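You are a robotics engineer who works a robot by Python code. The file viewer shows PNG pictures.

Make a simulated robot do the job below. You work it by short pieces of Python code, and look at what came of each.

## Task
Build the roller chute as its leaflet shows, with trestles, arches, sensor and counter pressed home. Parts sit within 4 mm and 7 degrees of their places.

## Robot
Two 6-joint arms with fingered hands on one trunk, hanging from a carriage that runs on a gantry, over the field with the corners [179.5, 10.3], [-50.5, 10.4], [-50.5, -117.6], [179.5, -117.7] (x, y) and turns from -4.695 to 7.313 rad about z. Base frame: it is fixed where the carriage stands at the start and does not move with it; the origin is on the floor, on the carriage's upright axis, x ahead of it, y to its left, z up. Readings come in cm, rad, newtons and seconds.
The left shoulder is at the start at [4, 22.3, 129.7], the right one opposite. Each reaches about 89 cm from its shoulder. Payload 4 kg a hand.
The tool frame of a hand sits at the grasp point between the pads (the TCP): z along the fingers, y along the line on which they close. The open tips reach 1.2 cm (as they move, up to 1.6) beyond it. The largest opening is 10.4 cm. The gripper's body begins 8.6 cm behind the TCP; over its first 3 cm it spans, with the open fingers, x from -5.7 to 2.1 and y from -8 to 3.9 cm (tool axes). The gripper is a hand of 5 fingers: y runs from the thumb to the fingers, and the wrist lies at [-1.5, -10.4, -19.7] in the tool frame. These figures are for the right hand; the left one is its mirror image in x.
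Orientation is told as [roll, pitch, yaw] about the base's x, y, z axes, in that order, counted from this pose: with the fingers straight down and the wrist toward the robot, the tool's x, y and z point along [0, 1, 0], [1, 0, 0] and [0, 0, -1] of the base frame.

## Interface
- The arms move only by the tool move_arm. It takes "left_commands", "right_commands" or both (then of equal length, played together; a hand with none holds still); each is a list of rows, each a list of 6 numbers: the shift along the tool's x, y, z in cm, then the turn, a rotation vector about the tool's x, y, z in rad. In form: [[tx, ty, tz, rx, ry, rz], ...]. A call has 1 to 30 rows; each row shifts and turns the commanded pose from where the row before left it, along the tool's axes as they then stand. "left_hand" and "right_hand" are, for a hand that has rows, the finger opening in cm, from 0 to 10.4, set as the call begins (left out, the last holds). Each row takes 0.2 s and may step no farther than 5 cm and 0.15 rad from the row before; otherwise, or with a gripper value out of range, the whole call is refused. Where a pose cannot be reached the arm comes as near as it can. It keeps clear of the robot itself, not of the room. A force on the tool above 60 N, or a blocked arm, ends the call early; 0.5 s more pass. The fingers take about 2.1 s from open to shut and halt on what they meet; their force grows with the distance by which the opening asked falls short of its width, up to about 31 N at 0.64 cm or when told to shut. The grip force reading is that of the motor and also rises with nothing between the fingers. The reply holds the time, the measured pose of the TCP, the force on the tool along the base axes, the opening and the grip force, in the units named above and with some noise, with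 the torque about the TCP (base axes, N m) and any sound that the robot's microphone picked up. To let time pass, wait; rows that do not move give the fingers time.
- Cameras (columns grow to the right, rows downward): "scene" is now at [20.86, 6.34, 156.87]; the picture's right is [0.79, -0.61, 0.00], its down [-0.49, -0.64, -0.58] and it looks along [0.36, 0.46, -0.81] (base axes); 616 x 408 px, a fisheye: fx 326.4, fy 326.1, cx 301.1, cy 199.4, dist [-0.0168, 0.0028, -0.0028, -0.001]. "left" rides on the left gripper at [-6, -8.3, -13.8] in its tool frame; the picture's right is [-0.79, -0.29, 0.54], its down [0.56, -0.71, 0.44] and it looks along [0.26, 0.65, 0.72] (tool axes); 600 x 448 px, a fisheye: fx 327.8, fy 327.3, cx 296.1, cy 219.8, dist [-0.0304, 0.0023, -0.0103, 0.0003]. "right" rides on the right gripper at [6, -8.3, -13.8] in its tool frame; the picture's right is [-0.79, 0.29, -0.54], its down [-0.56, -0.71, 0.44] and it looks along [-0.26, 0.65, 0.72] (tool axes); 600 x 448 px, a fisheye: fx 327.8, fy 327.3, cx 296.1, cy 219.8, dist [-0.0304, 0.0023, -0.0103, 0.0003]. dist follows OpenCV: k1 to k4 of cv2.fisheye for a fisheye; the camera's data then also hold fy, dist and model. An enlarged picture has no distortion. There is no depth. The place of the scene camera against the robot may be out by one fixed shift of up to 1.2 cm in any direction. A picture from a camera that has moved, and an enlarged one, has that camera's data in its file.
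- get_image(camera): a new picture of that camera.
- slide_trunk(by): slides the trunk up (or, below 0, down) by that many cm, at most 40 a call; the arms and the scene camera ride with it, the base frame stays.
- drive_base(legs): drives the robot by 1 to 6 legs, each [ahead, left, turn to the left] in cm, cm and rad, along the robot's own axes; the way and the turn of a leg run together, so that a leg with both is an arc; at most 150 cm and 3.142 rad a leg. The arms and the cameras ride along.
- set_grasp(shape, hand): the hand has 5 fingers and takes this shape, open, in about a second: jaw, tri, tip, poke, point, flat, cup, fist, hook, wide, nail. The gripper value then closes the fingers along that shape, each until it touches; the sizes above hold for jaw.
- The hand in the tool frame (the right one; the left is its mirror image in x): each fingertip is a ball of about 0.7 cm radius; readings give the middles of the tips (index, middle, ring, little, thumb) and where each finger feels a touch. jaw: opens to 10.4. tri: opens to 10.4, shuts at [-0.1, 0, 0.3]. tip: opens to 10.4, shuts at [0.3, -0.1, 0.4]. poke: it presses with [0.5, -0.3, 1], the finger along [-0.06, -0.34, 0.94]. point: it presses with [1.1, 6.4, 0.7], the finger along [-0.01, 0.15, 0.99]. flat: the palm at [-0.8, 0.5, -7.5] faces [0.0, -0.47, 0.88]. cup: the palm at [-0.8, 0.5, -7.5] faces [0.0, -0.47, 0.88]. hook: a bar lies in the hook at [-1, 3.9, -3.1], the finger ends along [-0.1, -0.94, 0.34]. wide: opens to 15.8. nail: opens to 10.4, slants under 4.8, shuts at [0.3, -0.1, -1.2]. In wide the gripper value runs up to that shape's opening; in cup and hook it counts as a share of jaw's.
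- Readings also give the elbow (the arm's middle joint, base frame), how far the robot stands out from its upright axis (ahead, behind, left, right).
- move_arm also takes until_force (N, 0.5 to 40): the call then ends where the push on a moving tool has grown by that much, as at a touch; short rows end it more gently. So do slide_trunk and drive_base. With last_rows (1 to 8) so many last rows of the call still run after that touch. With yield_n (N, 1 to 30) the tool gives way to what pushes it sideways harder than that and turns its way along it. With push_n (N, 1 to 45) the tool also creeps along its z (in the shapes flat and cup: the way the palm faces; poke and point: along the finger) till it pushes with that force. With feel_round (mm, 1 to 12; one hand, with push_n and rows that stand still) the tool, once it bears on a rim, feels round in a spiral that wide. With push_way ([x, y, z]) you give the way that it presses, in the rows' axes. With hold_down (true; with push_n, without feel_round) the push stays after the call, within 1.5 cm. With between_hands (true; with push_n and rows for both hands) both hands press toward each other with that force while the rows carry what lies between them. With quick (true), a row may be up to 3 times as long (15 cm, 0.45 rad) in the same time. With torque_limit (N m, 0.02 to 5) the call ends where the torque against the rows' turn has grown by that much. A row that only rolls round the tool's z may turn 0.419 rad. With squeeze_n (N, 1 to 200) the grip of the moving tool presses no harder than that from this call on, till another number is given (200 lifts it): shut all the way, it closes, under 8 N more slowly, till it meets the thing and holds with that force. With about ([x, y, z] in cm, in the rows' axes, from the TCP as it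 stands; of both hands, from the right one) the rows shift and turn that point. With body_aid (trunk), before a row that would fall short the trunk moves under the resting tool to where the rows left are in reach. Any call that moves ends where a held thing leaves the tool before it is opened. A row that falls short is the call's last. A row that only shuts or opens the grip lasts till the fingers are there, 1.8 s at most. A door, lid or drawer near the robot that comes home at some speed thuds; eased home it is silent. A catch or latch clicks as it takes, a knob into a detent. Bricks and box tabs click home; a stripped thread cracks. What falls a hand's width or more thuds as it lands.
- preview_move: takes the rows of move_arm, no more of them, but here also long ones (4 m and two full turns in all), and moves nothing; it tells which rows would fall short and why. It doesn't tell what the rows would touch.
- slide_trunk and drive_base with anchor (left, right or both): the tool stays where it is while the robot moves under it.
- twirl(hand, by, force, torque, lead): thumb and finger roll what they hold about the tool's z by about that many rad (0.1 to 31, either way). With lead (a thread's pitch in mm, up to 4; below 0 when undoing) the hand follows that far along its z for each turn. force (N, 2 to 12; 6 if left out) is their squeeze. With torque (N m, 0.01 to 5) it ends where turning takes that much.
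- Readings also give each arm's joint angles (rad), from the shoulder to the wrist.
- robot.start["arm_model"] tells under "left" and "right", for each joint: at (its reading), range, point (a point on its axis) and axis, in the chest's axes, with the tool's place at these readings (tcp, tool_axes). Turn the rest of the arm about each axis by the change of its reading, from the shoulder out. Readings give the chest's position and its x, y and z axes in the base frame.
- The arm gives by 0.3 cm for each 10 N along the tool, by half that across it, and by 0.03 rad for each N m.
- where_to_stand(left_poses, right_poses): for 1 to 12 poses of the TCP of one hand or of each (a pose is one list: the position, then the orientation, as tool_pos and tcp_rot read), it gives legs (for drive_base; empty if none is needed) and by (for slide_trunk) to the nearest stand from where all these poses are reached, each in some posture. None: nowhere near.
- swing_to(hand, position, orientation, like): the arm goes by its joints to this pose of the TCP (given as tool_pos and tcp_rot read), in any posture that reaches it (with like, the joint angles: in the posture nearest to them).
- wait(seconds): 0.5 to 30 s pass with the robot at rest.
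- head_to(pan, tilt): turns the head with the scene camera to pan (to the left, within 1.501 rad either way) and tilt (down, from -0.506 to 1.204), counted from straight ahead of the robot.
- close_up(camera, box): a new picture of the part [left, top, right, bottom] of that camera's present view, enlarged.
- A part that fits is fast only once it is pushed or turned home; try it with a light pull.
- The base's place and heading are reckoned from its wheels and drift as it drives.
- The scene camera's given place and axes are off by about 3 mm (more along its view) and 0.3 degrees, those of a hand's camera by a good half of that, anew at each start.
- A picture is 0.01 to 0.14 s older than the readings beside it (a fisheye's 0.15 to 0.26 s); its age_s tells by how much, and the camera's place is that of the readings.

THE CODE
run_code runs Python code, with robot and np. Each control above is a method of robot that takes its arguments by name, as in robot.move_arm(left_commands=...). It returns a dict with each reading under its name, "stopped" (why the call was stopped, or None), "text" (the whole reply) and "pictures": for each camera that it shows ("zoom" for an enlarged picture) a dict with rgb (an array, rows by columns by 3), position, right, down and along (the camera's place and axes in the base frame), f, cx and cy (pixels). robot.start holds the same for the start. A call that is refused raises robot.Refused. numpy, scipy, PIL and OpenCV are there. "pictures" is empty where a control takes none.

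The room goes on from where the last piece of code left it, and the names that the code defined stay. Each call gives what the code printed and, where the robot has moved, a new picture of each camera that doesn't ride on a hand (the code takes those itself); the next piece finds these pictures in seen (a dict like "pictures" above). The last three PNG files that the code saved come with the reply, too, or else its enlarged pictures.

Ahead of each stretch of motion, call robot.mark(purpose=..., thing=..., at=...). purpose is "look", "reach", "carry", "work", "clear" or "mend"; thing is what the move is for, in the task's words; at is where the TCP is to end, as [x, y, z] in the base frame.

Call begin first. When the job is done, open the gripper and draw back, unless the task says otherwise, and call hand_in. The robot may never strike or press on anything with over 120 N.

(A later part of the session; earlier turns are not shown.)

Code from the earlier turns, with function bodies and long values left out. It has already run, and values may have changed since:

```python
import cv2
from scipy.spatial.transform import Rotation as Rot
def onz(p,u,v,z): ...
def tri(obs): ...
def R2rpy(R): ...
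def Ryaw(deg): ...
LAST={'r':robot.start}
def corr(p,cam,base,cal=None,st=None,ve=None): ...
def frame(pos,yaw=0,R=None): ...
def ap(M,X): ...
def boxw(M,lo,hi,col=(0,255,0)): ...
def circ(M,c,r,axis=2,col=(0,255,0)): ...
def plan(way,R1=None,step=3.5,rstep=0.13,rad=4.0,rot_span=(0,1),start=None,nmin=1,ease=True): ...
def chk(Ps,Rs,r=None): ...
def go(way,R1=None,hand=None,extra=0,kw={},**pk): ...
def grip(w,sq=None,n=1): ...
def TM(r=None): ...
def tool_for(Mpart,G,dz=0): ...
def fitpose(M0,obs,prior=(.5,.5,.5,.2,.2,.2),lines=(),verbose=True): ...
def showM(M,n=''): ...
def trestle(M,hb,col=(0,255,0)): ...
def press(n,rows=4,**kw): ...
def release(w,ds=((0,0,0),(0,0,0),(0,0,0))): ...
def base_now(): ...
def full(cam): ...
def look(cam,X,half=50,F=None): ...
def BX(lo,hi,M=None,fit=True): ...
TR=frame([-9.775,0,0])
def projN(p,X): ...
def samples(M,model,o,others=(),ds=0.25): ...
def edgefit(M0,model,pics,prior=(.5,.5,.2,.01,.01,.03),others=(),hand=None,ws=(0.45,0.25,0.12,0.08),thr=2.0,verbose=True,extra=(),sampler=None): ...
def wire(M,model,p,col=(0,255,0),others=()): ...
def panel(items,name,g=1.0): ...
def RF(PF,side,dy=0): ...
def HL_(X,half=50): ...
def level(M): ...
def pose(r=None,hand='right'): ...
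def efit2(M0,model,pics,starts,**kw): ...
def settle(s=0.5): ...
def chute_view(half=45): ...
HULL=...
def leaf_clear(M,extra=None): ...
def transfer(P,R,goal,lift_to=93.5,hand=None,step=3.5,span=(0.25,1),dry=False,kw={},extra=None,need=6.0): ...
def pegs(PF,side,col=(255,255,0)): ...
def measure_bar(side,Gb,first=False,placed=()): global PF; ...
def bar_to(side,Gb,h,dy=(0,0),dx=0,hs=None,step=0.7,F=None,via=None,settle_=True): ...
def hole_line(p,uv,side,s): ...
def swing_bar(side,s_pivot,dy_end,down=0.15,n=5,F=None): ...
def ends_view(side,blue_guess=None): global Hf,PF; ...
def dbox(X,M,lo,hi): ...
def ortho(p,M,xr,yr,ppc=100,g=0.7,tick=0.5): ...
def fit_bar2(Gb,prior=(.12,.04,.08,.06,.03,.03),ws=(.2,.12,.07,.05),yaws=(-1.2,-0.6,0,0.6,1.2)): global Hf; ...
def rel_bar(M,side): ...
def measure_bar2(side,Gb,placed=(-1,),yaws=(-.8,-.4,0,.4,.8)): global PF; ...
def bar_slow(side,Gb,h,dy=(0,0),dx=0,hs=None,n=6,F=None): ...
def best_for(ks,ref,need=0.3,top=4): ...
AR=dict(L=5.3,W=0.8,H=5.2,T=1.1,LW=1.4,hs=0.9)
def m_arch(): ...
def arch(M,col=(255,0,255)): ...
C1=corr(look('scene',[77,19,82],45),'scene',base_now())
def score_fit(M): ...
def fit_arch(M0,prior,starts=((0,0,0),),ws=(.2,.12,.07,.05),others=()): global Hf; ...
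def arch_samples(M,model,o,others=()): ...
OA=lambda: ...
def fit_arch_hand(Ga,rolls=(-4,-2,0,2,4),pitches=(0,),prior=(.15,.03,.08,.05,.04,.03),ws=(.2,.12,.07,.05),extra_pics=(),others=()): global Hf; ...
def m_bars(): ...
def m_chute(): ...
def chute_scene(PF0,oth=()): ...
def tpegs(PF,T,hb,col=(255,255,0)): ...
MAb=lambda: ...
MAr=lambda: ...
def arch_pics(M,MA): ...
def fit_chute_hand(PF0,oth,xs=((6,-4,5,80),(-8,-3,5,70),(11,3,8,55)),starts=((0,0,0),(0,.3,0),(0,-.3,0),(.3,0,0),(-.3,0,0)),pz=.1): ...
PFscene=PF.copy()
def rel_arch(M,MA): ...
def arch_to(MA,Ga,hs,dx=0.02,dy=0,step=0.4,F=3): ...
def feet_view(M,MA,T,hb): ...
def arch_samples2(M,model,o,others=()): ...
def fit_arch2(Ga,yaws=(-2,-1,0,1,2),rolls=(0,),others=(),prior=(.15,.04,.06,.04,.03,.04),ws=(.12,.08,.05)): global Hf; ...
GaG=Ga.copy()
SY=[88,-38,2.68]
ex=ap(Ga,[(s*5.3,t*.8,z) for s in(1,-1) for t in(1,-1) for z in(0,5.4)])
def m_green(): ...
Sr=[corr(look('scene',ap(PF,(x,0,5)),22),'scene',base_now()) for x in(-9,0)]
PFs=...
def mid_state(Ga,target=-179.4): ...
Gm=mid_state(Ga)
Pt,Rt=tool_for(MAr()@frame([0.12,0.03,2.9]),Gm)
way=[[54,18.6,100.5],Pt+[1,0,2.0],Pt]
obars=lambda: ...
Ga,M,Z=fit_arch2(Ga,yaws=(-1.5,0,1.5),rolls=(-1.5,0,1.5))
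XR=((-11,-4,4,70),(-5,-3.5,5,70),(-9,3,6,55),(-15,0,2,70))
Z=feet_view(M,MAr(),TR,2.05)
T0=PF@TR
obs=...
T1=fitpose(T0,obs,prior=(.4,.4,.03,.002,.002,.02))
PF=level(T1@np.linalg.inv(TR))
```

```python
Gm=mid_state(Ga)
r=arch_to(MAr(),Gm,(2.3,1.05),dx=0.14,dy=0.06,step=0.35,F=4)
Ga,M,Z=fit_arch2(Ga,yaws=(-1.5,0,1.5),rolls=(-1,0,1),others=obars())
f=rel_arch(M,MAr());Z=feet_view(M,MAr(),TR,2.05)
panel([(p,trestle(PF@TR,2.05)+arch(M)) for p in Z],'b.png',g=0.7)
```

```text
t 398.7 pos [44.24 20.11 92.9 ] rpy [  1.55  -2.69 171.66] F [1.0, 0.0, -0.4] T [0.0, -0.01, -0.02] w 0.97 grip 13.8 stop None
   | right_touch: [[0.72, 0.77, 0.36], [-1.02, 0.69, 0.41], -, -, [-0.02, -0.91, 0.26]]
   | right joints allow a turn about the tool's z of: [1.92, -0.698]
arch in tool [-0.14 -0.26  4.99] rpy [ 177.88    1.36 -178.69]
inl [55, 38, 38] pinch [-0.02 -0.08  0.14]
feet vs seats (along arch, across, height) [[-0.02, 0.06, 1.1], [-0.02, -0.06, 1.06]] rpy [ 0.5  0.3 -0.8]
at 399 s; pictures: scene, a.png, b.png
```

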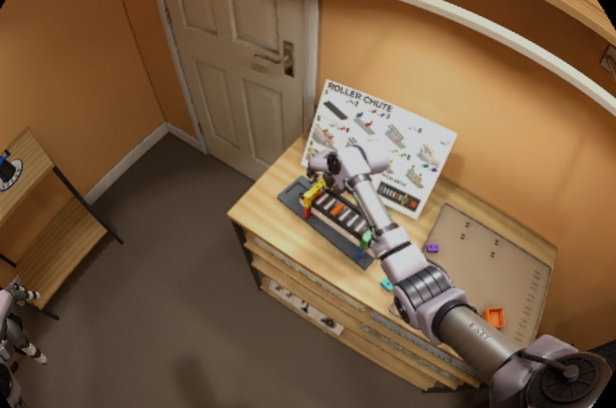

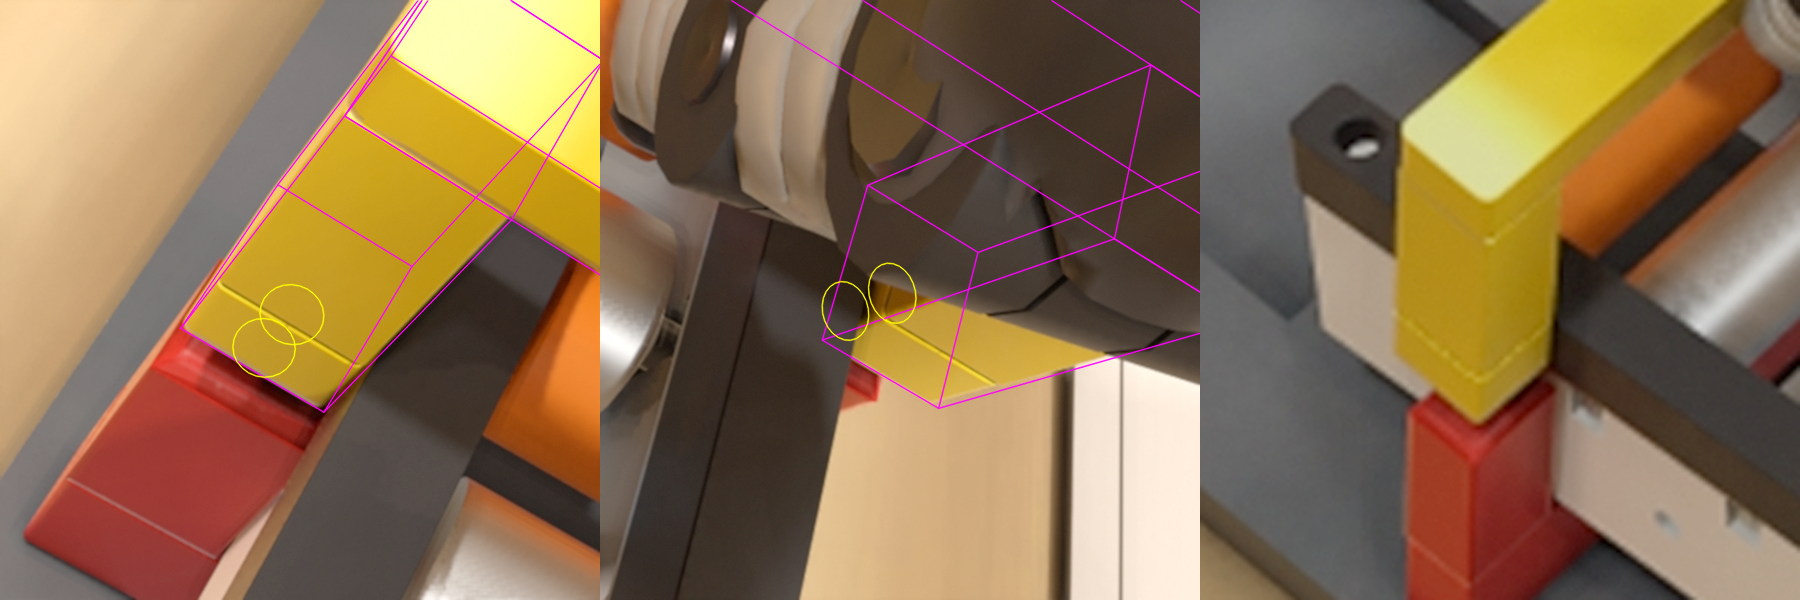

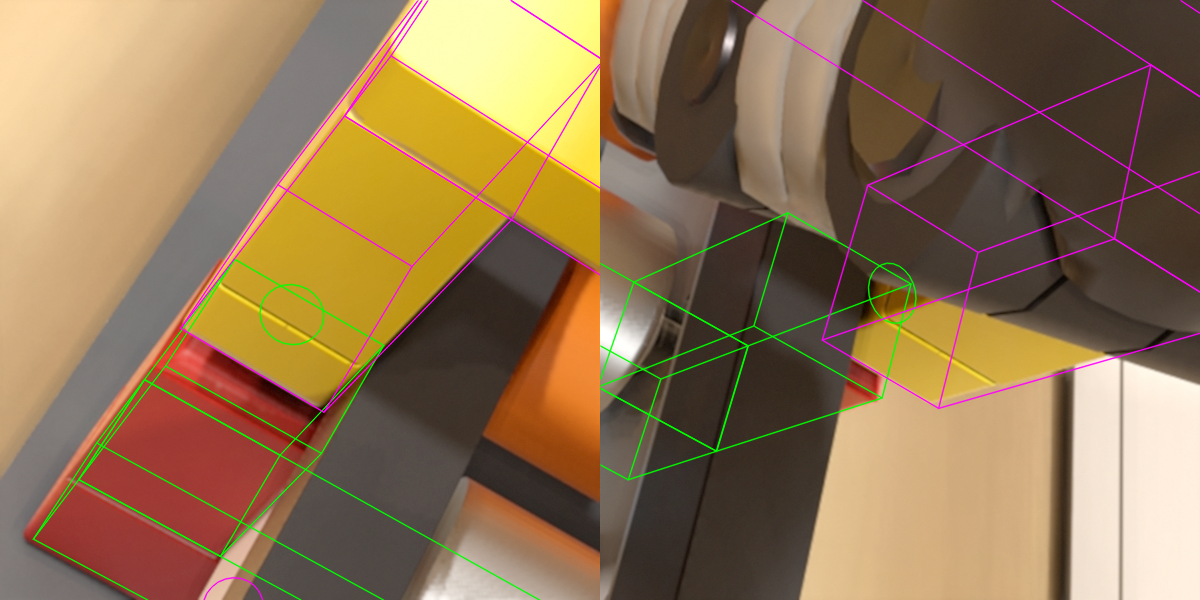

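```python
robot.mark(purpose='work',thing='yellow arch',at=[44.2,20.1,91.8])
z0=pose()[0][2]
r=press(16,rows=4,feel_round=2);settle();print(z0,pose()[0],LAST['r']['right_mean force'])
Ga,M,Z=fit_arch2(Ga,rolls=(-2,0,2),yaws=(-1.5,0,1.5),others=obars())
f=rel_arch(M,MAr());Z=feet_view(M,MAr(),TR,2.05)
```

```text
t 401.5 pos [44.11 20.01 92.01] rpy [  1.43  -2.23 171.94] F [2.0, -0.1, 3.2] T [0.0, -0.02, -0.01] w 0.91 grip 14.3 stop stopped in row 4 (right hand): it sank and bears again, or is held from two sides; the commanded pose is now the measured one
   | right_mean force: [1.17, -1.23, 5.11]
   | right_touch: [[0.69, 0.68, 0.45], [-1.04, 0.55, 0.32], -, -, [-0.07, -0.78, 0.24]]
   | right joints allow a turn about the tool's z of: [1.92, -0.524]
   | the right tool went since the first touch: [-0.11, 0.0, -0.01]
   | heard: snap
   | stopped in row 4 (right hand): it sank and bears again, or is held from two sides; the commanded pose is now the measured one
92.90991966362391 [44.03 20.09 91.79] [1.51, -0.42, 3.13]
arch in tool [-0.09 -0.26  4.96] rpy [177.76   0.77 179.66]
inl [64, 54, 5] pinch [-0.03 -0.07  0.12]
feet vs seats (along arch, across, height) [[-0.07, -0.01, 0.03], [-0.07, 0.19, -0.06]] rpy [0.  0.6 1.3]
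at 402 s; pictures: scene, a.png, b.png
```

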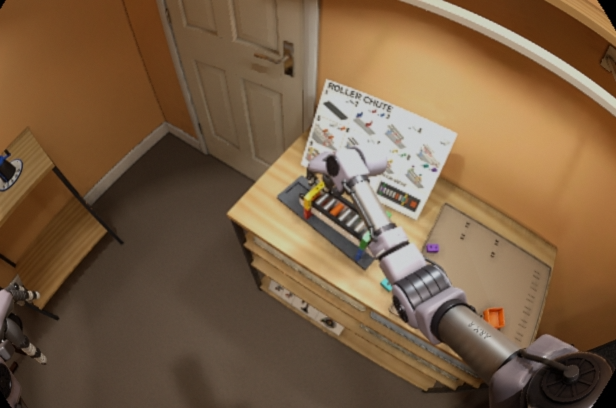

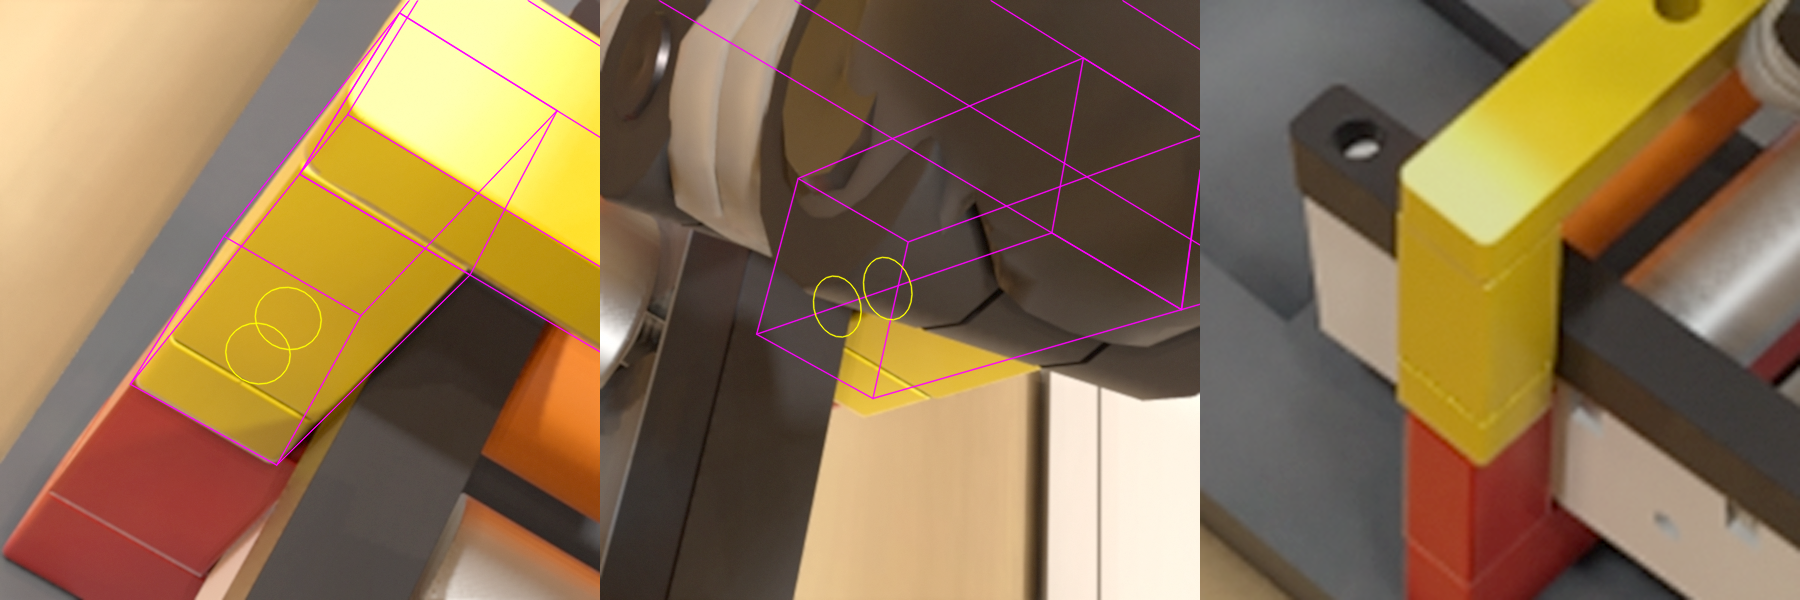

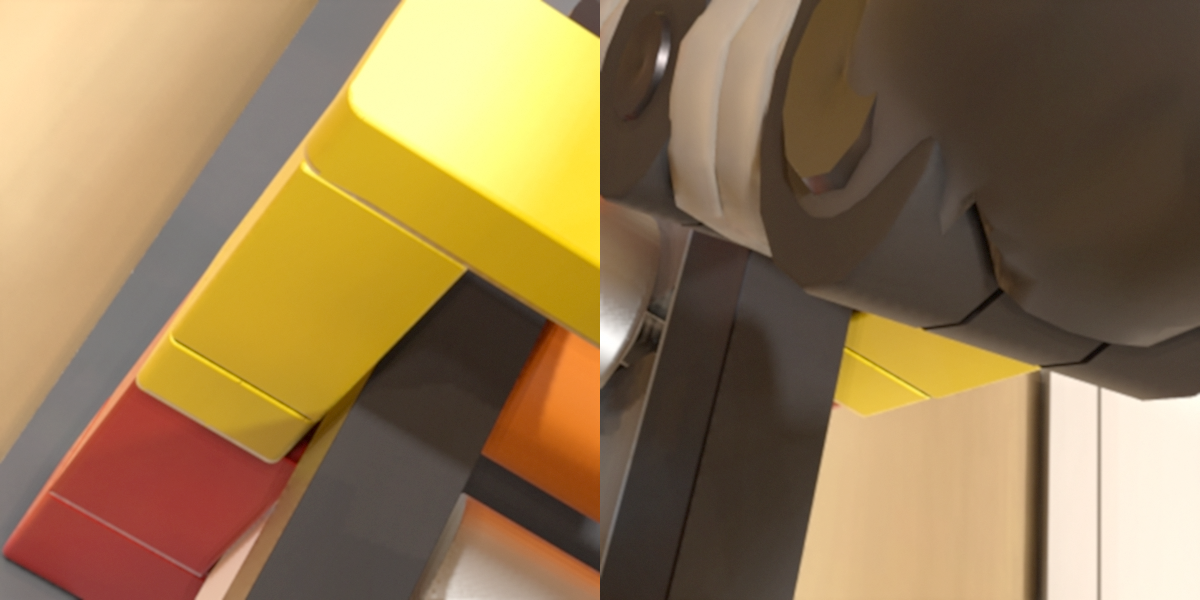

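```python
for z in(82.3,):
    c=np.array([onz(C1,u,v,z) for u,v in[(154,425),(229,459),(205,504),(128,469)]]);print('teal',c.round(2),c.mean(0),[np.linalg.norm(c[i]-c[i-1]).round(2) for i in range(4)])
for z in(82.6,):
    c=np.array([onz(C1,u,v,z) for u,v in[(363,135),(446,120),(458,166),(376,183)]]);print('purple',c.round(2),c.mean(0),[np.linalg.norm(c[i]-c[i-1]).round(2) for i in range(4)])
T2=corr(look('scene',[73.8,10.2,81.5],10),'scene',base_now());P2=corr(look('scene',[80.3,27.2,81.8],10),'scene',base_now())
def mag(p,c=(308,308),h=100):
    q=dict(p);s=300/h;q['rgb']=cv2.resize(p['rgb'][c[1]-h:c[1]+h,c[0]-h:c[0]+h],None,fx=s,fy=s,interpolation=cv2.INTER_CUBIC)
    q['f']=p['f']*s;q['cx']=(p['cx']-(c[0]-h)+.5)*s-.5;q['cy']=(p['cy']-(c[1]-h)+.5)*s-.5
    if 'fy' in q:q['fy']=p['fy']*s
    return q
T2m=mag(T2);P2m=mag(P2)
Lf=corr(look('scene',[66,43,94],14),'scene',base_now())
panel([(T2m,[]),(P2m,[]),(Lf,[])],'a.png',g=0.8)
```

```text
teal [[72.38 11.58 82.3 ]
 [75.75 10.91 82.3 ]
 [75.25  8.75 82.3 ]
 [71.82  9.42 82.3 ]] [73.8  10.17 82.3 ] [np.float64(2.24), np.float64(3.44), np.float64(2.22), np.float64(3.5)]
purple [[78.07 27.48 82.6 ]
 [81.56 29.21 82.6 ]
 [82.5  26.97 82.6 ]
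 [79.12 25.18 82.6 ]] [80.31 27.21 82.6 ] [np.float64(2.52), np.float64(3.89), np.float64(2.43), np.float64(3.82)]
at 402 s; pictures: a.png
```

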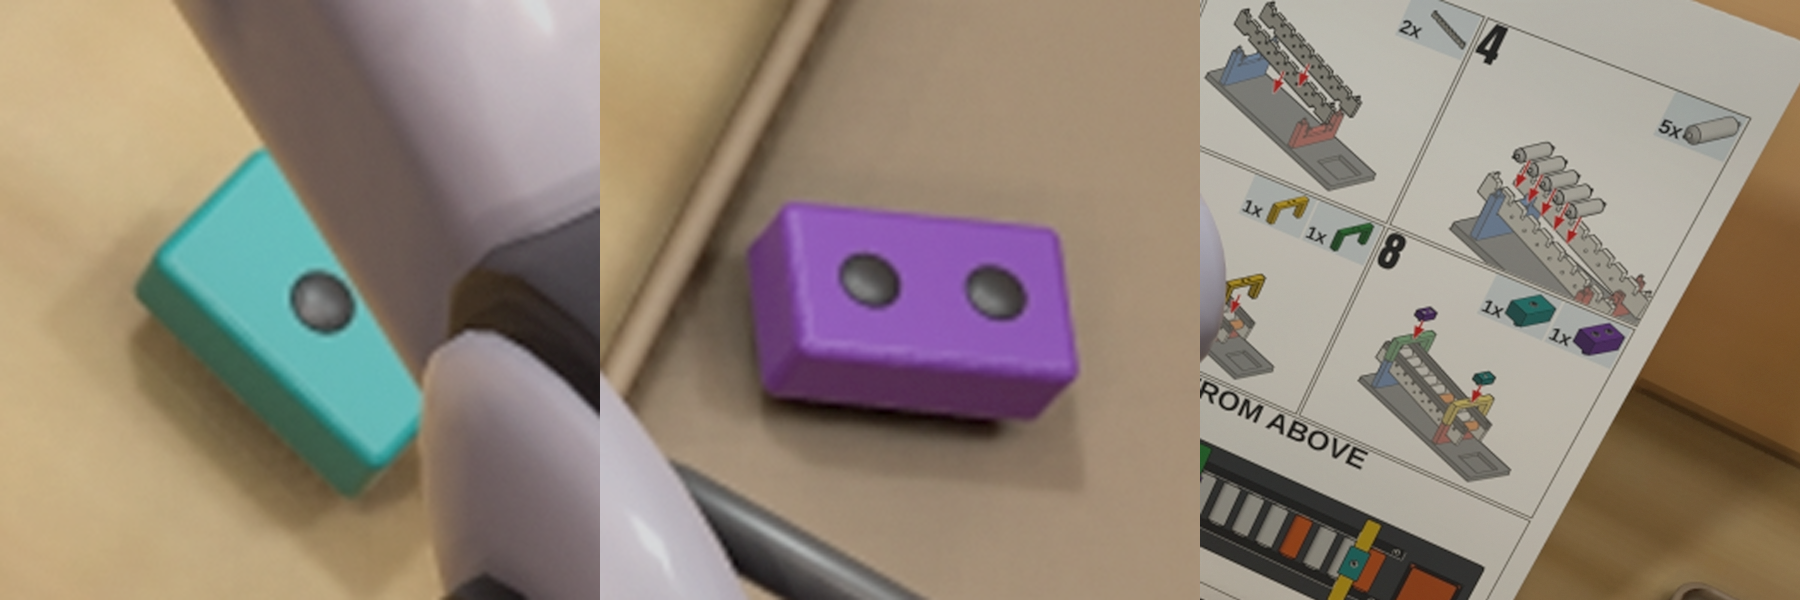

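```python
SE=dict(L=1.72,W=1.1,H=1.5,P=0.75)
def m_box(d): return [BX((-d['L'],-d['W'],0),(d['L'],d['W'],d['H']))]
def sbox(M,d,col=(255,0,0)):
    return boxw(M,(-d['L'],-d['W'],0),(d['L'],d['W'],d['H']),col)+sum([circ(M,(s*.9,0,-d['P']),.28,col=(255,255,0)) for s in(1,-1)],[])
MS=frame([73.8,10.17,82.3-SE['H']],np.radians(-11.1))
def chute_clear(Ps,Rs,ex=None,extra_boxes=()):
    H_=np.vstack([HULL,[(6,-8.3,-11.5),(8,-8.3,-12)]]+([] if ex is None else [ex]));out=[]
    for p,R in zip(Ps,Rs):
        X=ap(frame(p,R=R),H_)
        out.append(round(min([dbox(X,RF(PF,0),(-13.7,-3.8,0),(13.7,3.8,4.7)),dbox(X,MAb(),(-5.3,-.8,-7.4),(5.3,.8,5.4)),dbox(X,MAr(),(-5.3,-.8,-5.3),(5.3,.8,5.4))]+[dbox(X,*b) for b in extra_boxes]),1))
    return out
P,R=pose();Rg=Ryaw(78.9);T_=np.array([73.8,10.25,85.0])
way=[P+[0,0,3.4],[58,15,97.8],[70,11,97.3],T_+[0,0,5],T_]
rows,Ps,Rs=plan(way,Rg,step=3.3,rot_span=(0.1,0.75),rad=3.5);print(len(rows),chk(Ps,Rs),chute_clear(Ps,Rs),min(leaf_clear(frame(p,R=R_)) for p,R_ in zip(Ps,Rs)))
assert min(chute_clear(Ps,Rs)[3:])>1.5
robot.mark(purpose='clear',thing='yellow arch',at=(P+[0,0,3.4]).tolist())
r=release(3.0)
robot.mark(purpose='reach',thing='teal sensor',at=[73.8,10.2,82.0])
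r=go(way,Rg,hand=3.7,step=3.3,rot_span=(0.1,0.75),rad=3.5);settle()
Hf=corr(full('right'),'right',base_now());Zt=HL_(ap(MS,(0,0,1)),35)
T2=mag(corr(look('scene',[73.8,10.2,81.5],10),'scene',base_now()))
panel([(Zt,sbox(MS,SE)),(T2,sbox(MS,SE)),chute_view(55)],'a.png',g=0.8)
```

```text
21 {'margin': np.float64(0.36), 'err': np.float64(0.01), 'dq': np.float64(0.16), 'q': array([-0.22, -0.01,  0.  ,  1.75, -0.64, -1.37,  1.38])} [np.float64(2.0), np.float64(2.3), np.float64(2.4), np.float64(3.0), np.float64(4.1), np.float64(4.7), np.float64(2.5), np.float64(2.0), np.float64(2.5), np.float64(2.3), np.float64(3.3), np.float64(2.3), np.float64(2.2), np.float64(3.1), np.float64(4.0), np.float64(3.8), np.float64(4.3), np.float64(4.8), np.float64(4.9), np.float64(5.0), np.float64(5.0)] 11.015796084690745
t 403.7 pos [44.19 20.15 91.76] rpy [  1.43  -2.23 172.06] F [0.6, 0.6, 0.6] T [-0.04, -0.02, -0.01] w 2.88 grip 0.2 stop None
   | right_mean force: [0.45, -0.26, 1.15]
   | right joints allow a turn about the tool's z of: [1.92, -0.524]
t 408.5 pos [73.87 10.39 84.95] rpy [ 0.17  0.34 79.07] F [-0.8, 0.1, 0.4] T [0.01, 0.01, 0.02] w 3.46 grip 0.1 stop None
   | right joints allow a turn about the tool's z of: [1.047, -3.491]
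at 409 s; pictures: scene, a.png
```

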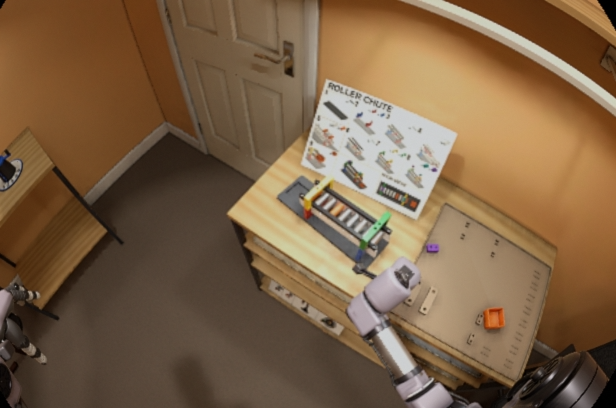

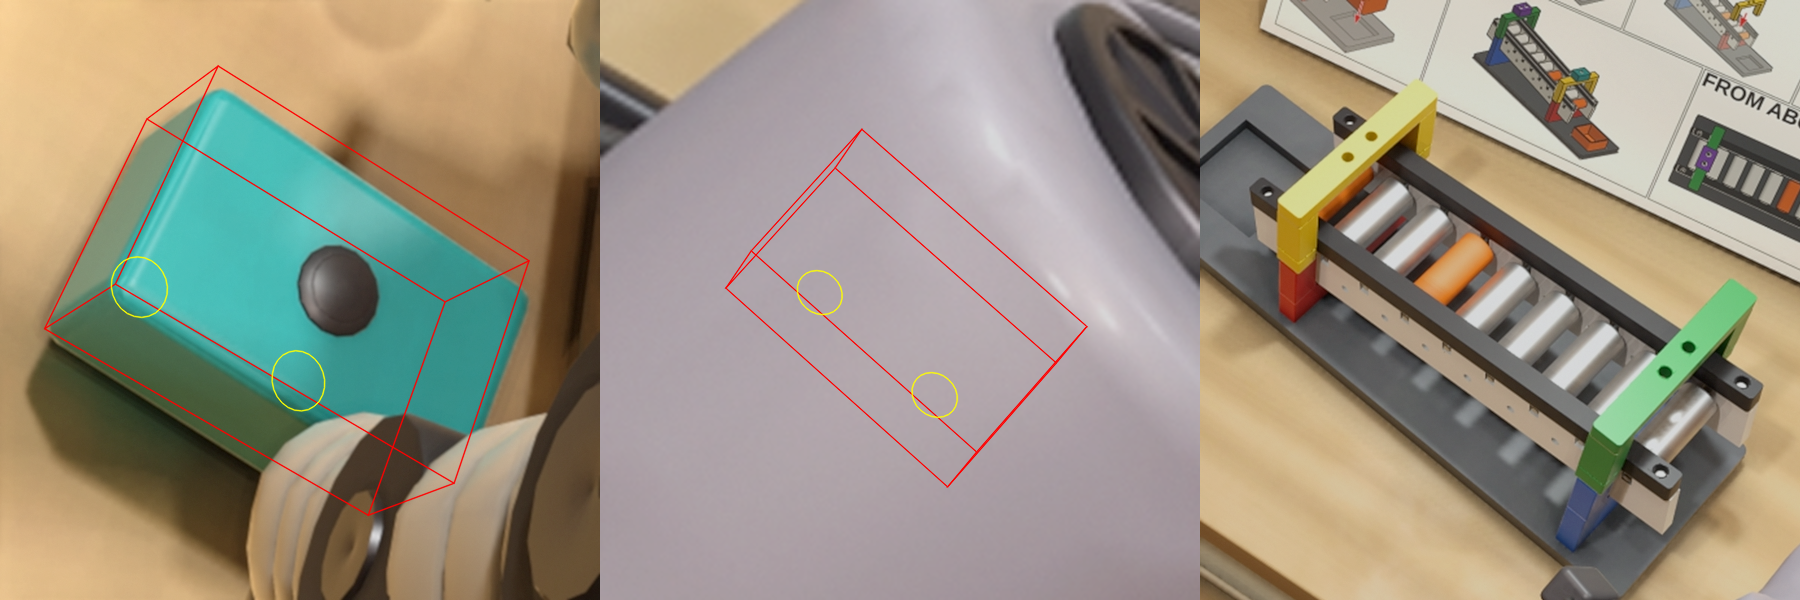

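```python
def fit_small(M0,d,pics,starts=((0,0,0),),prior=(.3,.3,.06,.004,.004,.05),ws=(.3,.18,.1,.06),others=(),hand=True):
    def smp(M,model,o,others=()):
        X,D=samples(M,model,o,others,ds=0.1);return X,D
    return efit2(M0,m_box(d),pics,starts,hand=Hf if hand else None,prior=prior,ws=ws,others=others,sampler=smp)
def dims_search(M0,d,pics,ztop):
    best=None
    for L in np.arange(d['L']-.12,d['L']+.13,.04):
        for W in np.arange(d['W']-.12,d['W']+.09,.04):
            for H in (1.4,1.5,1.6,1.7):
                e=dict(d,L=L,W=W,H=H);M1=M0.copy();M1[2,3]=ztop-H
                M=edgefit(M1,m_box(e),pics,hand=Hf,prior=(.2,.2,.01,.002,.002,.05),ws=(.12,.06),verbose=False,sampler=lambda M,m,o,others=():samples(M,m,o,others,ds=0.1))
                r_=np.concatenate([((projN(p,ap(M,X))-q)*nr).sum(1)/ppc for p,X,q,nr,ppc in edgefit.meas]);s=np.mean(np.minimum(np.abs(r_),0.05))
                if best is None or s<best[0]:best=(s,e,M)
    print(best[0],best[1]);return best[1],best[2]
M1=fit_small(MS@frame([0.1,-.15,0]),SE,[Zt]);showM(M1)
SE,MS=dims_search(M1,SE,[Zt],82.2);showM(MS)
print(tri([(Zt,338,290),(C1,179,464)]))
panel([(Zt,sbox(MS,SE)),(mag(C1,(179,470),100),sbox(MS,SE))],'a.png',g=0.8)
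```

```text
efit2 inliers 45 shift [-0.06  0.03 -0.04]
 [73.82 10.04 80.76] rpy [  0.02   0.01 -13.49]
0.003957685407382867 {'L': np.float64(1.8400000000000003), 'W': np.float64(1.06), 'H': 1.5, 'P': 0.75}
 [73.88 10.03 80.7 ] rpy [  0.02   0.01 -13.49]
(array([73.82, 10.04, 82.43]), array([0.07, 0.07]))
at 409 s; pictures: a.png
```

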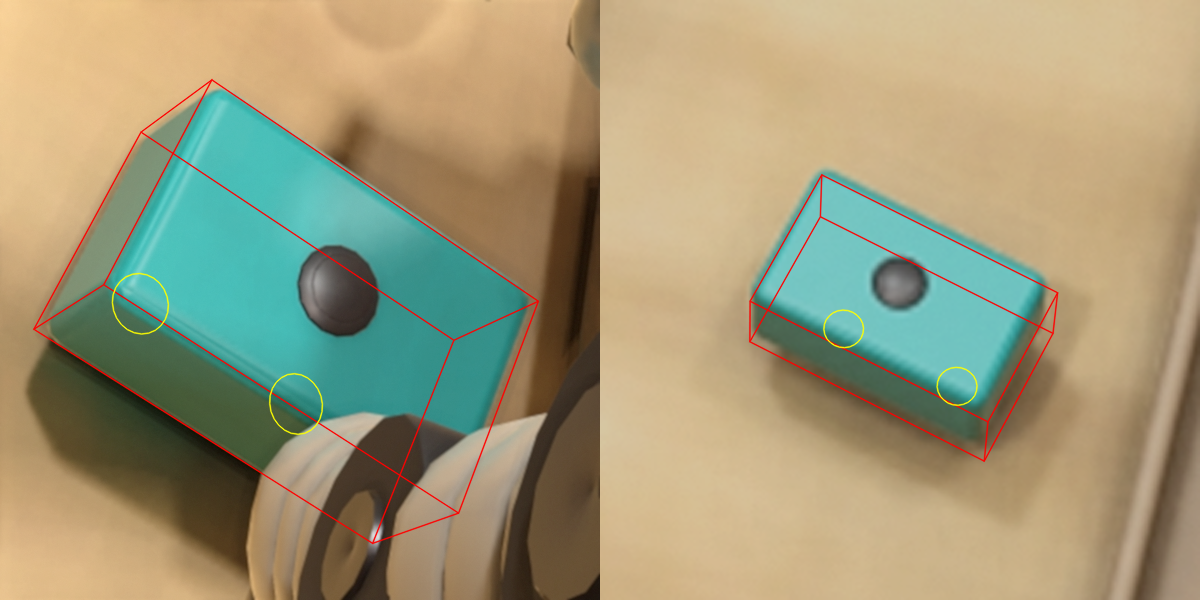

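```python
SE=dict(L=1.75,W=1.1,H=1.5,P=0.75)
MS=frame([73.83,10.05,82.28-SE['H']],np.radians(-13.3));Rg=Ryaw(76.7)
tp=np.array(LAST['r']['right_fingertips']);print(tp)
c=MS[:3,3]+Rg@np.array([0.08,0.0,0])
r=go([[c[0],c[1],83.6],[c[0],c[1],81.92]],Rg,step=0.9,rad=0.4,rot_span=(0,0.4),ease=False,extra=1,kw=dict(until_force=4))
r=grip(0,sq=14);settle()
Gs=np.linalg.inv(TM())@MS;showM(Gs,'expected in tool')
robot.mark(purpose='carry',thing='teal sensor',at=[44.2,20.0,93.3])
P,R=pose()
r=go([P+[0,0,2.0],P+[0,0,4.5]],R,step=1.6,rad=1.0);settle()
Hf=corr(full('right'),'right',base_now());M=TM()@Gs;Zt=HL_(ap(M,(0,0,.8)),42)
panel([(Zt,sbox(M,SE)),(Zt,[])],'a.png',g=0.8)
```

```text
[[ 0.82  2.65  0.42]
 [-1.03  2.7   0.41]
 [-2.59 -0.69 -5.58]
 [-4.2  -0.96 -6.19]
 [ 0.02 -2.57  0.25]]
t 410.6 pos [73.81 10.39 81.91] rpy [-0.29 -0.46 76.66] F [-0.5, 0.1, 0.0] T [0.0, -0.02, 0.02] w 3.46 grip 0.0 stop None
   | right joints allow a turn about the tool's z of: [1.222, -3.665]
t 412.1 pos [73.84 10.39 81.92] rpy [-0.29 -0.46 76.78] F [-0.3, 0.2, -0.5] T [0.01, -0.02, 0.03] w 1.65 grip 14.0 stop None
   | right_mean force: [0.14, 0.26, 0.25]
   | right_touch: [[0.62, 0.95, 0.43], [-0.98, 0.98, 0.33], -, -, [0.09, -1.16, 0.31]]
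   | right joints allow a turn about the tool's z of: [1.222, -3.665]
tips [[0.71, 1.39, 0.45], [-0.98, 1.37, 0.37], [-2.59, -0.72, -5.96], [-4.2, -0.93, -6.68], [0.03, -1.8, 0.37]]
expected in tool [-0.09 -0.25  1.05] rpy [ 179.45   -0.28 -179.93]
t 413.9 pos [73.89 10.41 86.36] rpy [-0.29 -0.46 76.78] F [0.1, 0.1, 0.3] T [0.01, -0.02, -0.02] w 1.66 grip 14.7 stop None
   | right_touch: [[0.68, 0.91, 0.41], [-1.01, 0.92, 0.29], -, -, [0.06, -1.34, 0.29]]
   | right joints allow a turn about the tool's z of: [0.873, -3.491]
at 414 s; pictures: scene, a.png
```

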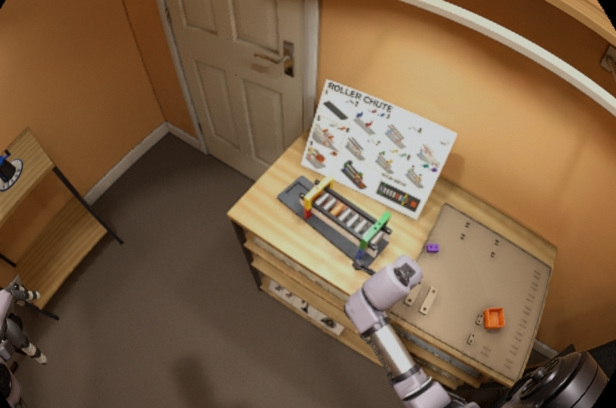

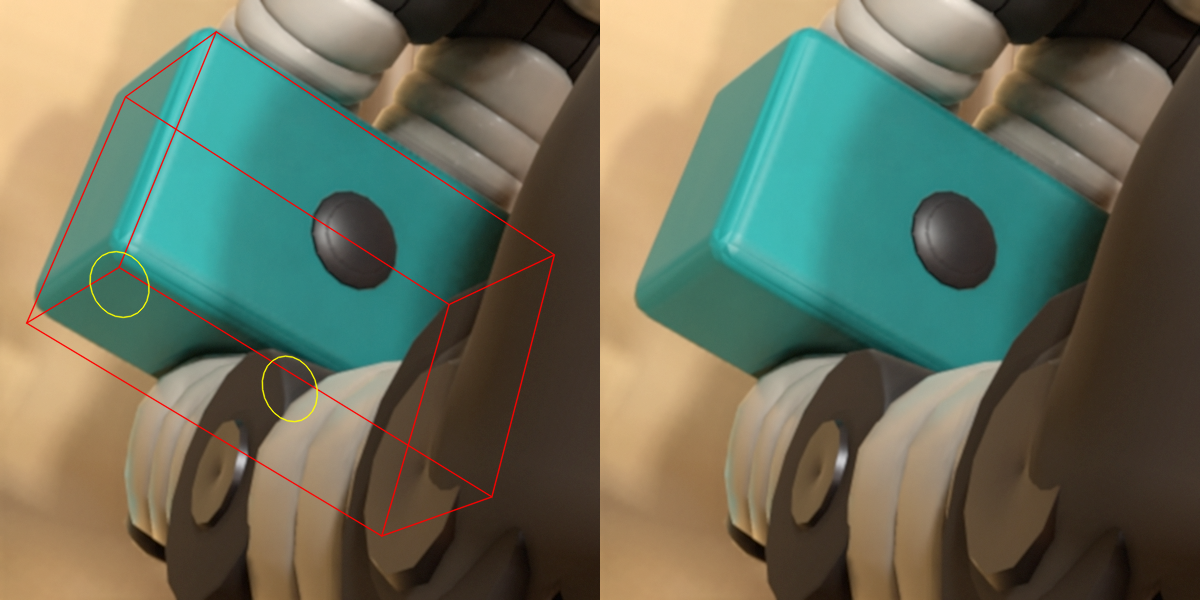

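```python
def small_obs(Z,d,pts,lines,M0,prior=(.3,.15,.1,.08,.08,.05),e=0.04):
    L,W,H=d['L']-e,d['W']-e,d['H']-e
    N=dict(tfl=(-L,W,H),bfl=(-L,W,e),bnl=(-L,-W,e),tnl=(-L,-W,H),dot=(0,0,d['H']+.03),d1=(-d.get('ds',.8),0,d['H']+.03),d2=(d.get('ds',.8),0,d['H']+.03))
    LN=dict(tf=((-L,W,H),(L,W,H)),bn=((-L,-W,e),(L,-W,e)),tn=((-L,-W,H),(L,-W,H)))
    return fitpose(M0,[(Z,N[k],uv) for k,uv in pts.items()],prior=prior,lines=[(Z,)+LN[k]+(uv,) for k,uv in lines.items()])
M=small_obs(Zt,SE,dict(tfl=(204,24),bfl=(114,92),bnl=(32,303),tnl=(118,245),dot=(354,240)),dict(tf=(480,194),bn=(140,368),tn=(300,348)),TM()@Gs@frame([0,.1,0]))
Gs=np.linalg.inv(TM())@M;showM(Gs,'sensor in tool');print('mid',ap(Gs,(0,0,.75)),'pegs',ap(Gs,[(-.9,0,-.75),(.9,0,-.75)]))
panel([(Zt,sbox(M,SE))],'a.png',g=0.8)
MSr=lambda:MAr()@frame([0,0,AR['H']])
MSb=lambda:MAb()@frame([0,0,AR['H']])
Pt,Rt=tool_for(MSr()@frame([0,0,2.6]),Gs);print(Pt,np.degrees(R2rpy(Rt)))
P,R=pose();way=[[73.5,10,94],[66,11,98.3],[52,18,98.3],Pt+[.5,0,1.2],Pt]
ex=ap(Gs,[(s*1.7,0,-.75) for s in(1,-1)])
rows,Ps,Rs=plan(way,Rt,step=3.2,rot_span=(0.25,0.9),rad=4);print(len(rows),chk(Ps,Rs),np.array(chute_clear(Ps,Rs,ex)),min(leaf_clear(frame(p,R=R_)) for p,R_ in zip(Ps,Rs)))
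```

```text
shift [-0.09 -0.02  0.03] rot deg [-2.66 -0.85  1.04] res [-0.3 -1.8  3.3 -0.5  0.2  3.5  2.1 -0.4 -4.1 -4.6  0.6  0.4  1.4]
sensor in tool [ 0.   -0.17  1.02] rpy [176.79   0.54 179.01]
mid [ 0.01 -0.13  0.27] pegs [[ 0.89 -0.23  1.78]
 [-0.91 -0.2   1.76]]
[44.08 20.14 95.86] [  0.59  -3.2  170.12]
21 {'margin': np.float64(0.33), 'err': np.float64(0.01), 'dq': np.float64(0.16), 'q': array([ 0.55,  0.19,  0.  ,  1.24,  0.42, -1.14, -0.38])} [5.1 5.2 5.2 4.7 4.3 4.  2.5 2.2 2.2 2.3 2.2 3.1 2.8 3.2 4.9 5.9 5.  4.5 3.2 2.5 1.8] 12.428453499954808
at 414 s; pictures: a.png
```

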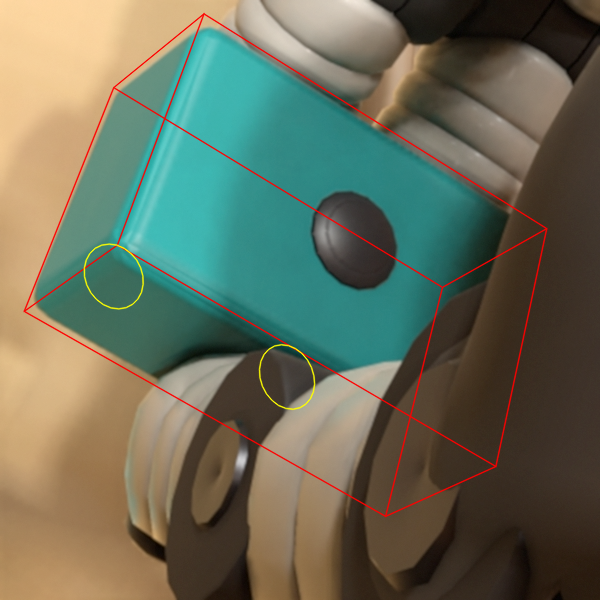

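```python
way=[[74,10,95],[66,11,98.6],[52,18,98.3],Pt+[.5,0,1.2],Pt]
r=go(way,Rt,step=3.2,rot_span=(0.25,0.9),rad=4);settle()
Hf=corr(full('right'),'right',base_now());M=TM()@Gs
Zt=HL_(ap(M,(0,0,.8)),42);Zy=HL_(ap(MAr(),(-2,0,5)),65)
Sy=mag(corr(look('scene',ap(MSr(),(0,0,1.5)),10),'scene',base_now()),h=130)
panel([(Zt,sbox(M,SE)),(Zy,arch(MAr())),(Sy,arch(MAr())+sbox(M,SE))],'a.png',g=0.9)
panel([(Zt,[]),(Zy,[]),(Sy,[])],'b.png',g=0.9)
```

```text
t 419.2 pos [44.06 20.32 95.99] rpy [  0.8   -3.21 170.  ] F [-0.8, 0.7, 0.4] T [-0.03, -0.04, -0.01] w 1.62 grip 13.9 stop None
   | right_touch: [[0.73, 0.97, 0.42], [-0.99, 0.96, 0.35], -, -, [0.07, -1.2, 0.25]]
   | right joints allow a turn about the tool's z of: [1.92, -0.873]
at 420 s; pictures: scene, a.png, b.png
```

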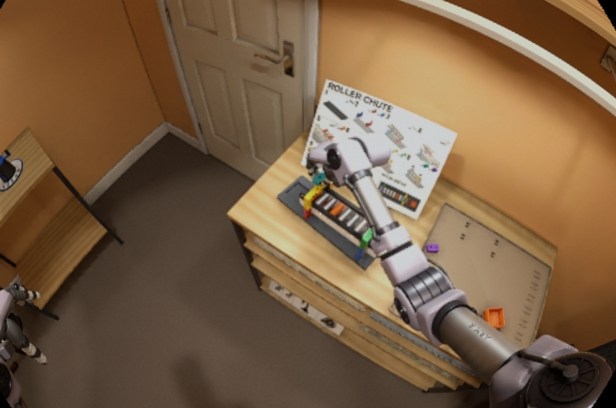

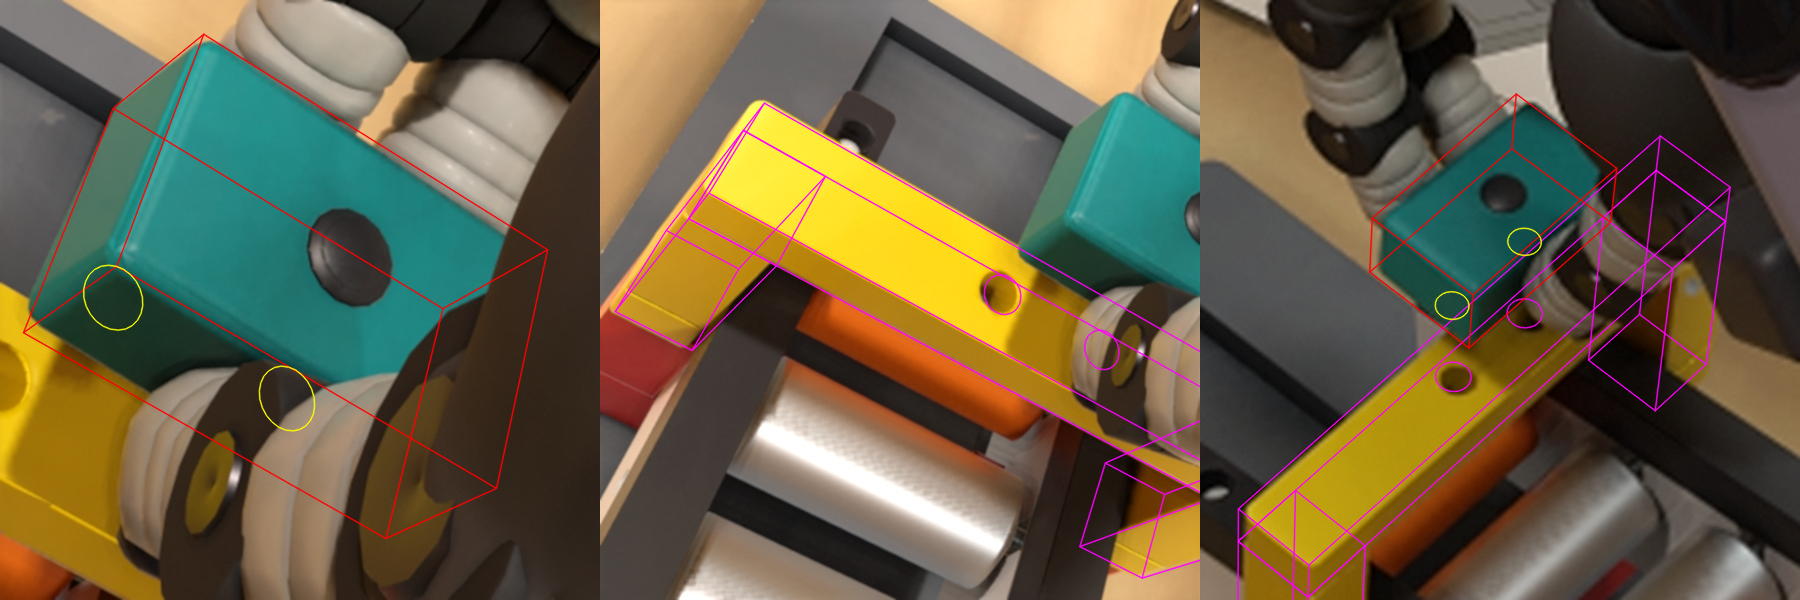

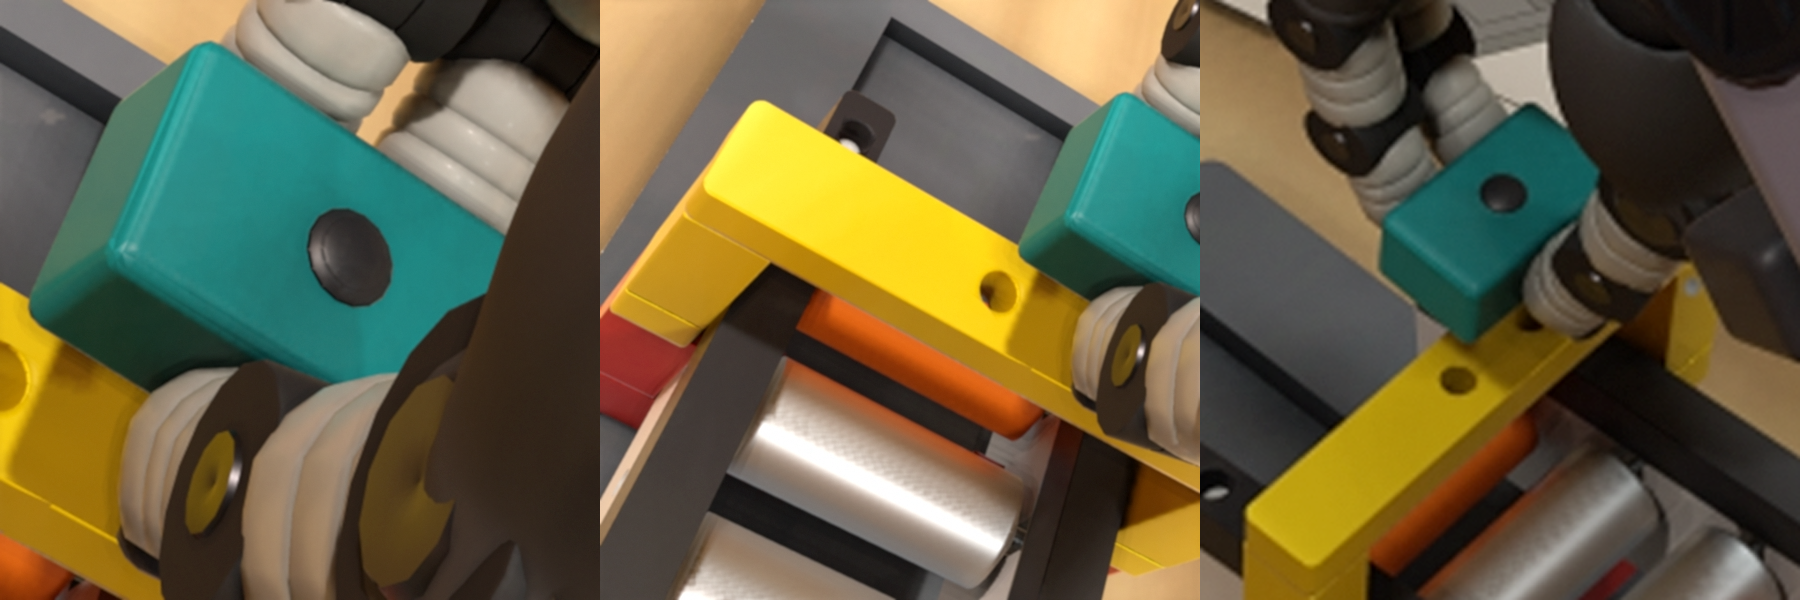

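```python
M=small_obs(Zt,SE,dict(tfl=(204,37),bfl=(113,103),bnl=(28,308),tnl=(117,250),dot=(349,257)),dict(tf=(480,221),bn=(135,384),tn=(300,362)),TM()@Gs,prior=(.1,.1,.03,.03,.03,.05))
Gs=np.linalg.inv(TM())@M;showM(Gs,'sensor in tool');print('mid',ap(Gs,(0,0,.75)))
def fit_fixed_arch(MA,oth):
    Z=[HL_(ap(MA,(-4.3,0,3.5)),45),HL_(ap(MA,(-1.5,0,5)),45),HL_(ap(MA,(4.6,-.5,1.2)),28)]
    M=efit2(MA,m_arch(),Z,((0,0,0),(.1,0,0),(-.1,0,0),(0,.1,0),(0,-.1,0)),hand=Hf,prior=(.2,.2,.04,.004,.004,.01),ws=(.15,.1,.06),sampler=arch_samples2,others=oth);showM(M,'arch');return M,Z
MA,Z=fit_fixed_arch(MAr(),[(M,b) for b in m_box(SE)]+obars())
def rel_small(M,MA,d):
    rel=np.linalg.inv(MA@frame([0,0,AR['H']]))@M;f=ap(rel,[(-.9,0,-d['P']),(.9,0,-d['P'])])-[(-.9,0,0),(.9,0,0)];print('peg tips vs holes',f.round(2).tolist(),'rpy',np.degrees(Rot.from_matrix(rel[:3,:3]).as_euler('xyz')).round(1));return f
rel_small(M,MA,SE)
panel([(Zt,sbox(M,SE))]+[(p,arch(MA)) for p in Z[:2]],'b.png',g=0.9)
Pw=[tool_for(MA@frame([0,0,AR['H']+h]),Gs) for h in(1.9,1.05)]
r=go([p for p,_ in Pw],Pw[0][1],step=0.35,rad=0.15,rot_span=(0,0.5),ease=False,extra=1,kw=dict(until_force=4));settle()
Hf=corr(full('right'),'right',base_now());M=TM()@Gs
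MA,Z=fit_fixed_arch(MA,[(M,b) for b in m_box(SE)]+obars());rel_small(M,MA,SE)
Zt=HL_(ap(M,(-.5,0,.5)),42);Sy=mag(corr(look('scene',ap(MSr(),(0,0,1.0)),10),'scene',base_now()),h=100)
panel([(Zt,sbox(M,SE)+arch(MA)),(Zt,[]),(Sy,[])],'a.png',g=0.9)
```

```text
shift [-0.08 -0.   -0.01] rot deg [-1.33  1.47 -1.46] res [ 1.1 -2.6  1.4  1.4 -2.   5.7  2.1 -0.2 -2.8 -5.7 -0.2 -1.   2.7]
sensor in tool [ 0.08 -0.18  1.03] rpy [ 175.46   -0.83 -179.43]
mid [ 0.07 -0.12  0.28]
efit2 inliers 166 shift [-0.06 -0.03  0.01]
arch [44.21 20.05 86.84] rpy [-0.13 -0.04 81.01]
peg tips vs holes [[0.01, 0.18, 1.9], [0.01, 0.14, 1.84]] rpy [-1.1  1.7 -1.4]
t 421.2 pos [44.21 20.4  94.25] rpy [ -0.69  -4.64 171.49] F [0.1, -1.4, 0.0] T [-0.05, 0.01, -0.02] w 1.54 grip 14.0 stop None
   | right_touch: [[0.72, 1.03, 0.35], [-0.98, 1.02, 0.4], -, -, [0.02, -1.22, 0.34]]
   | right joints allow a turn about the tool's z of: [1.92, -0.873]
efit2 inliers 148 shift [0.16 0.12 0.03]
arch [44.12 20.23 86.87] rpy [-0.29 -0.05 80.93]
peg tips vs holes [[-0.01, -0.05, 0.3], [-0.01, -0.05, 0.3]] rpy [0.5 0.2 0. ]
at 422 s; pictures: scene, b.png, a.png
```

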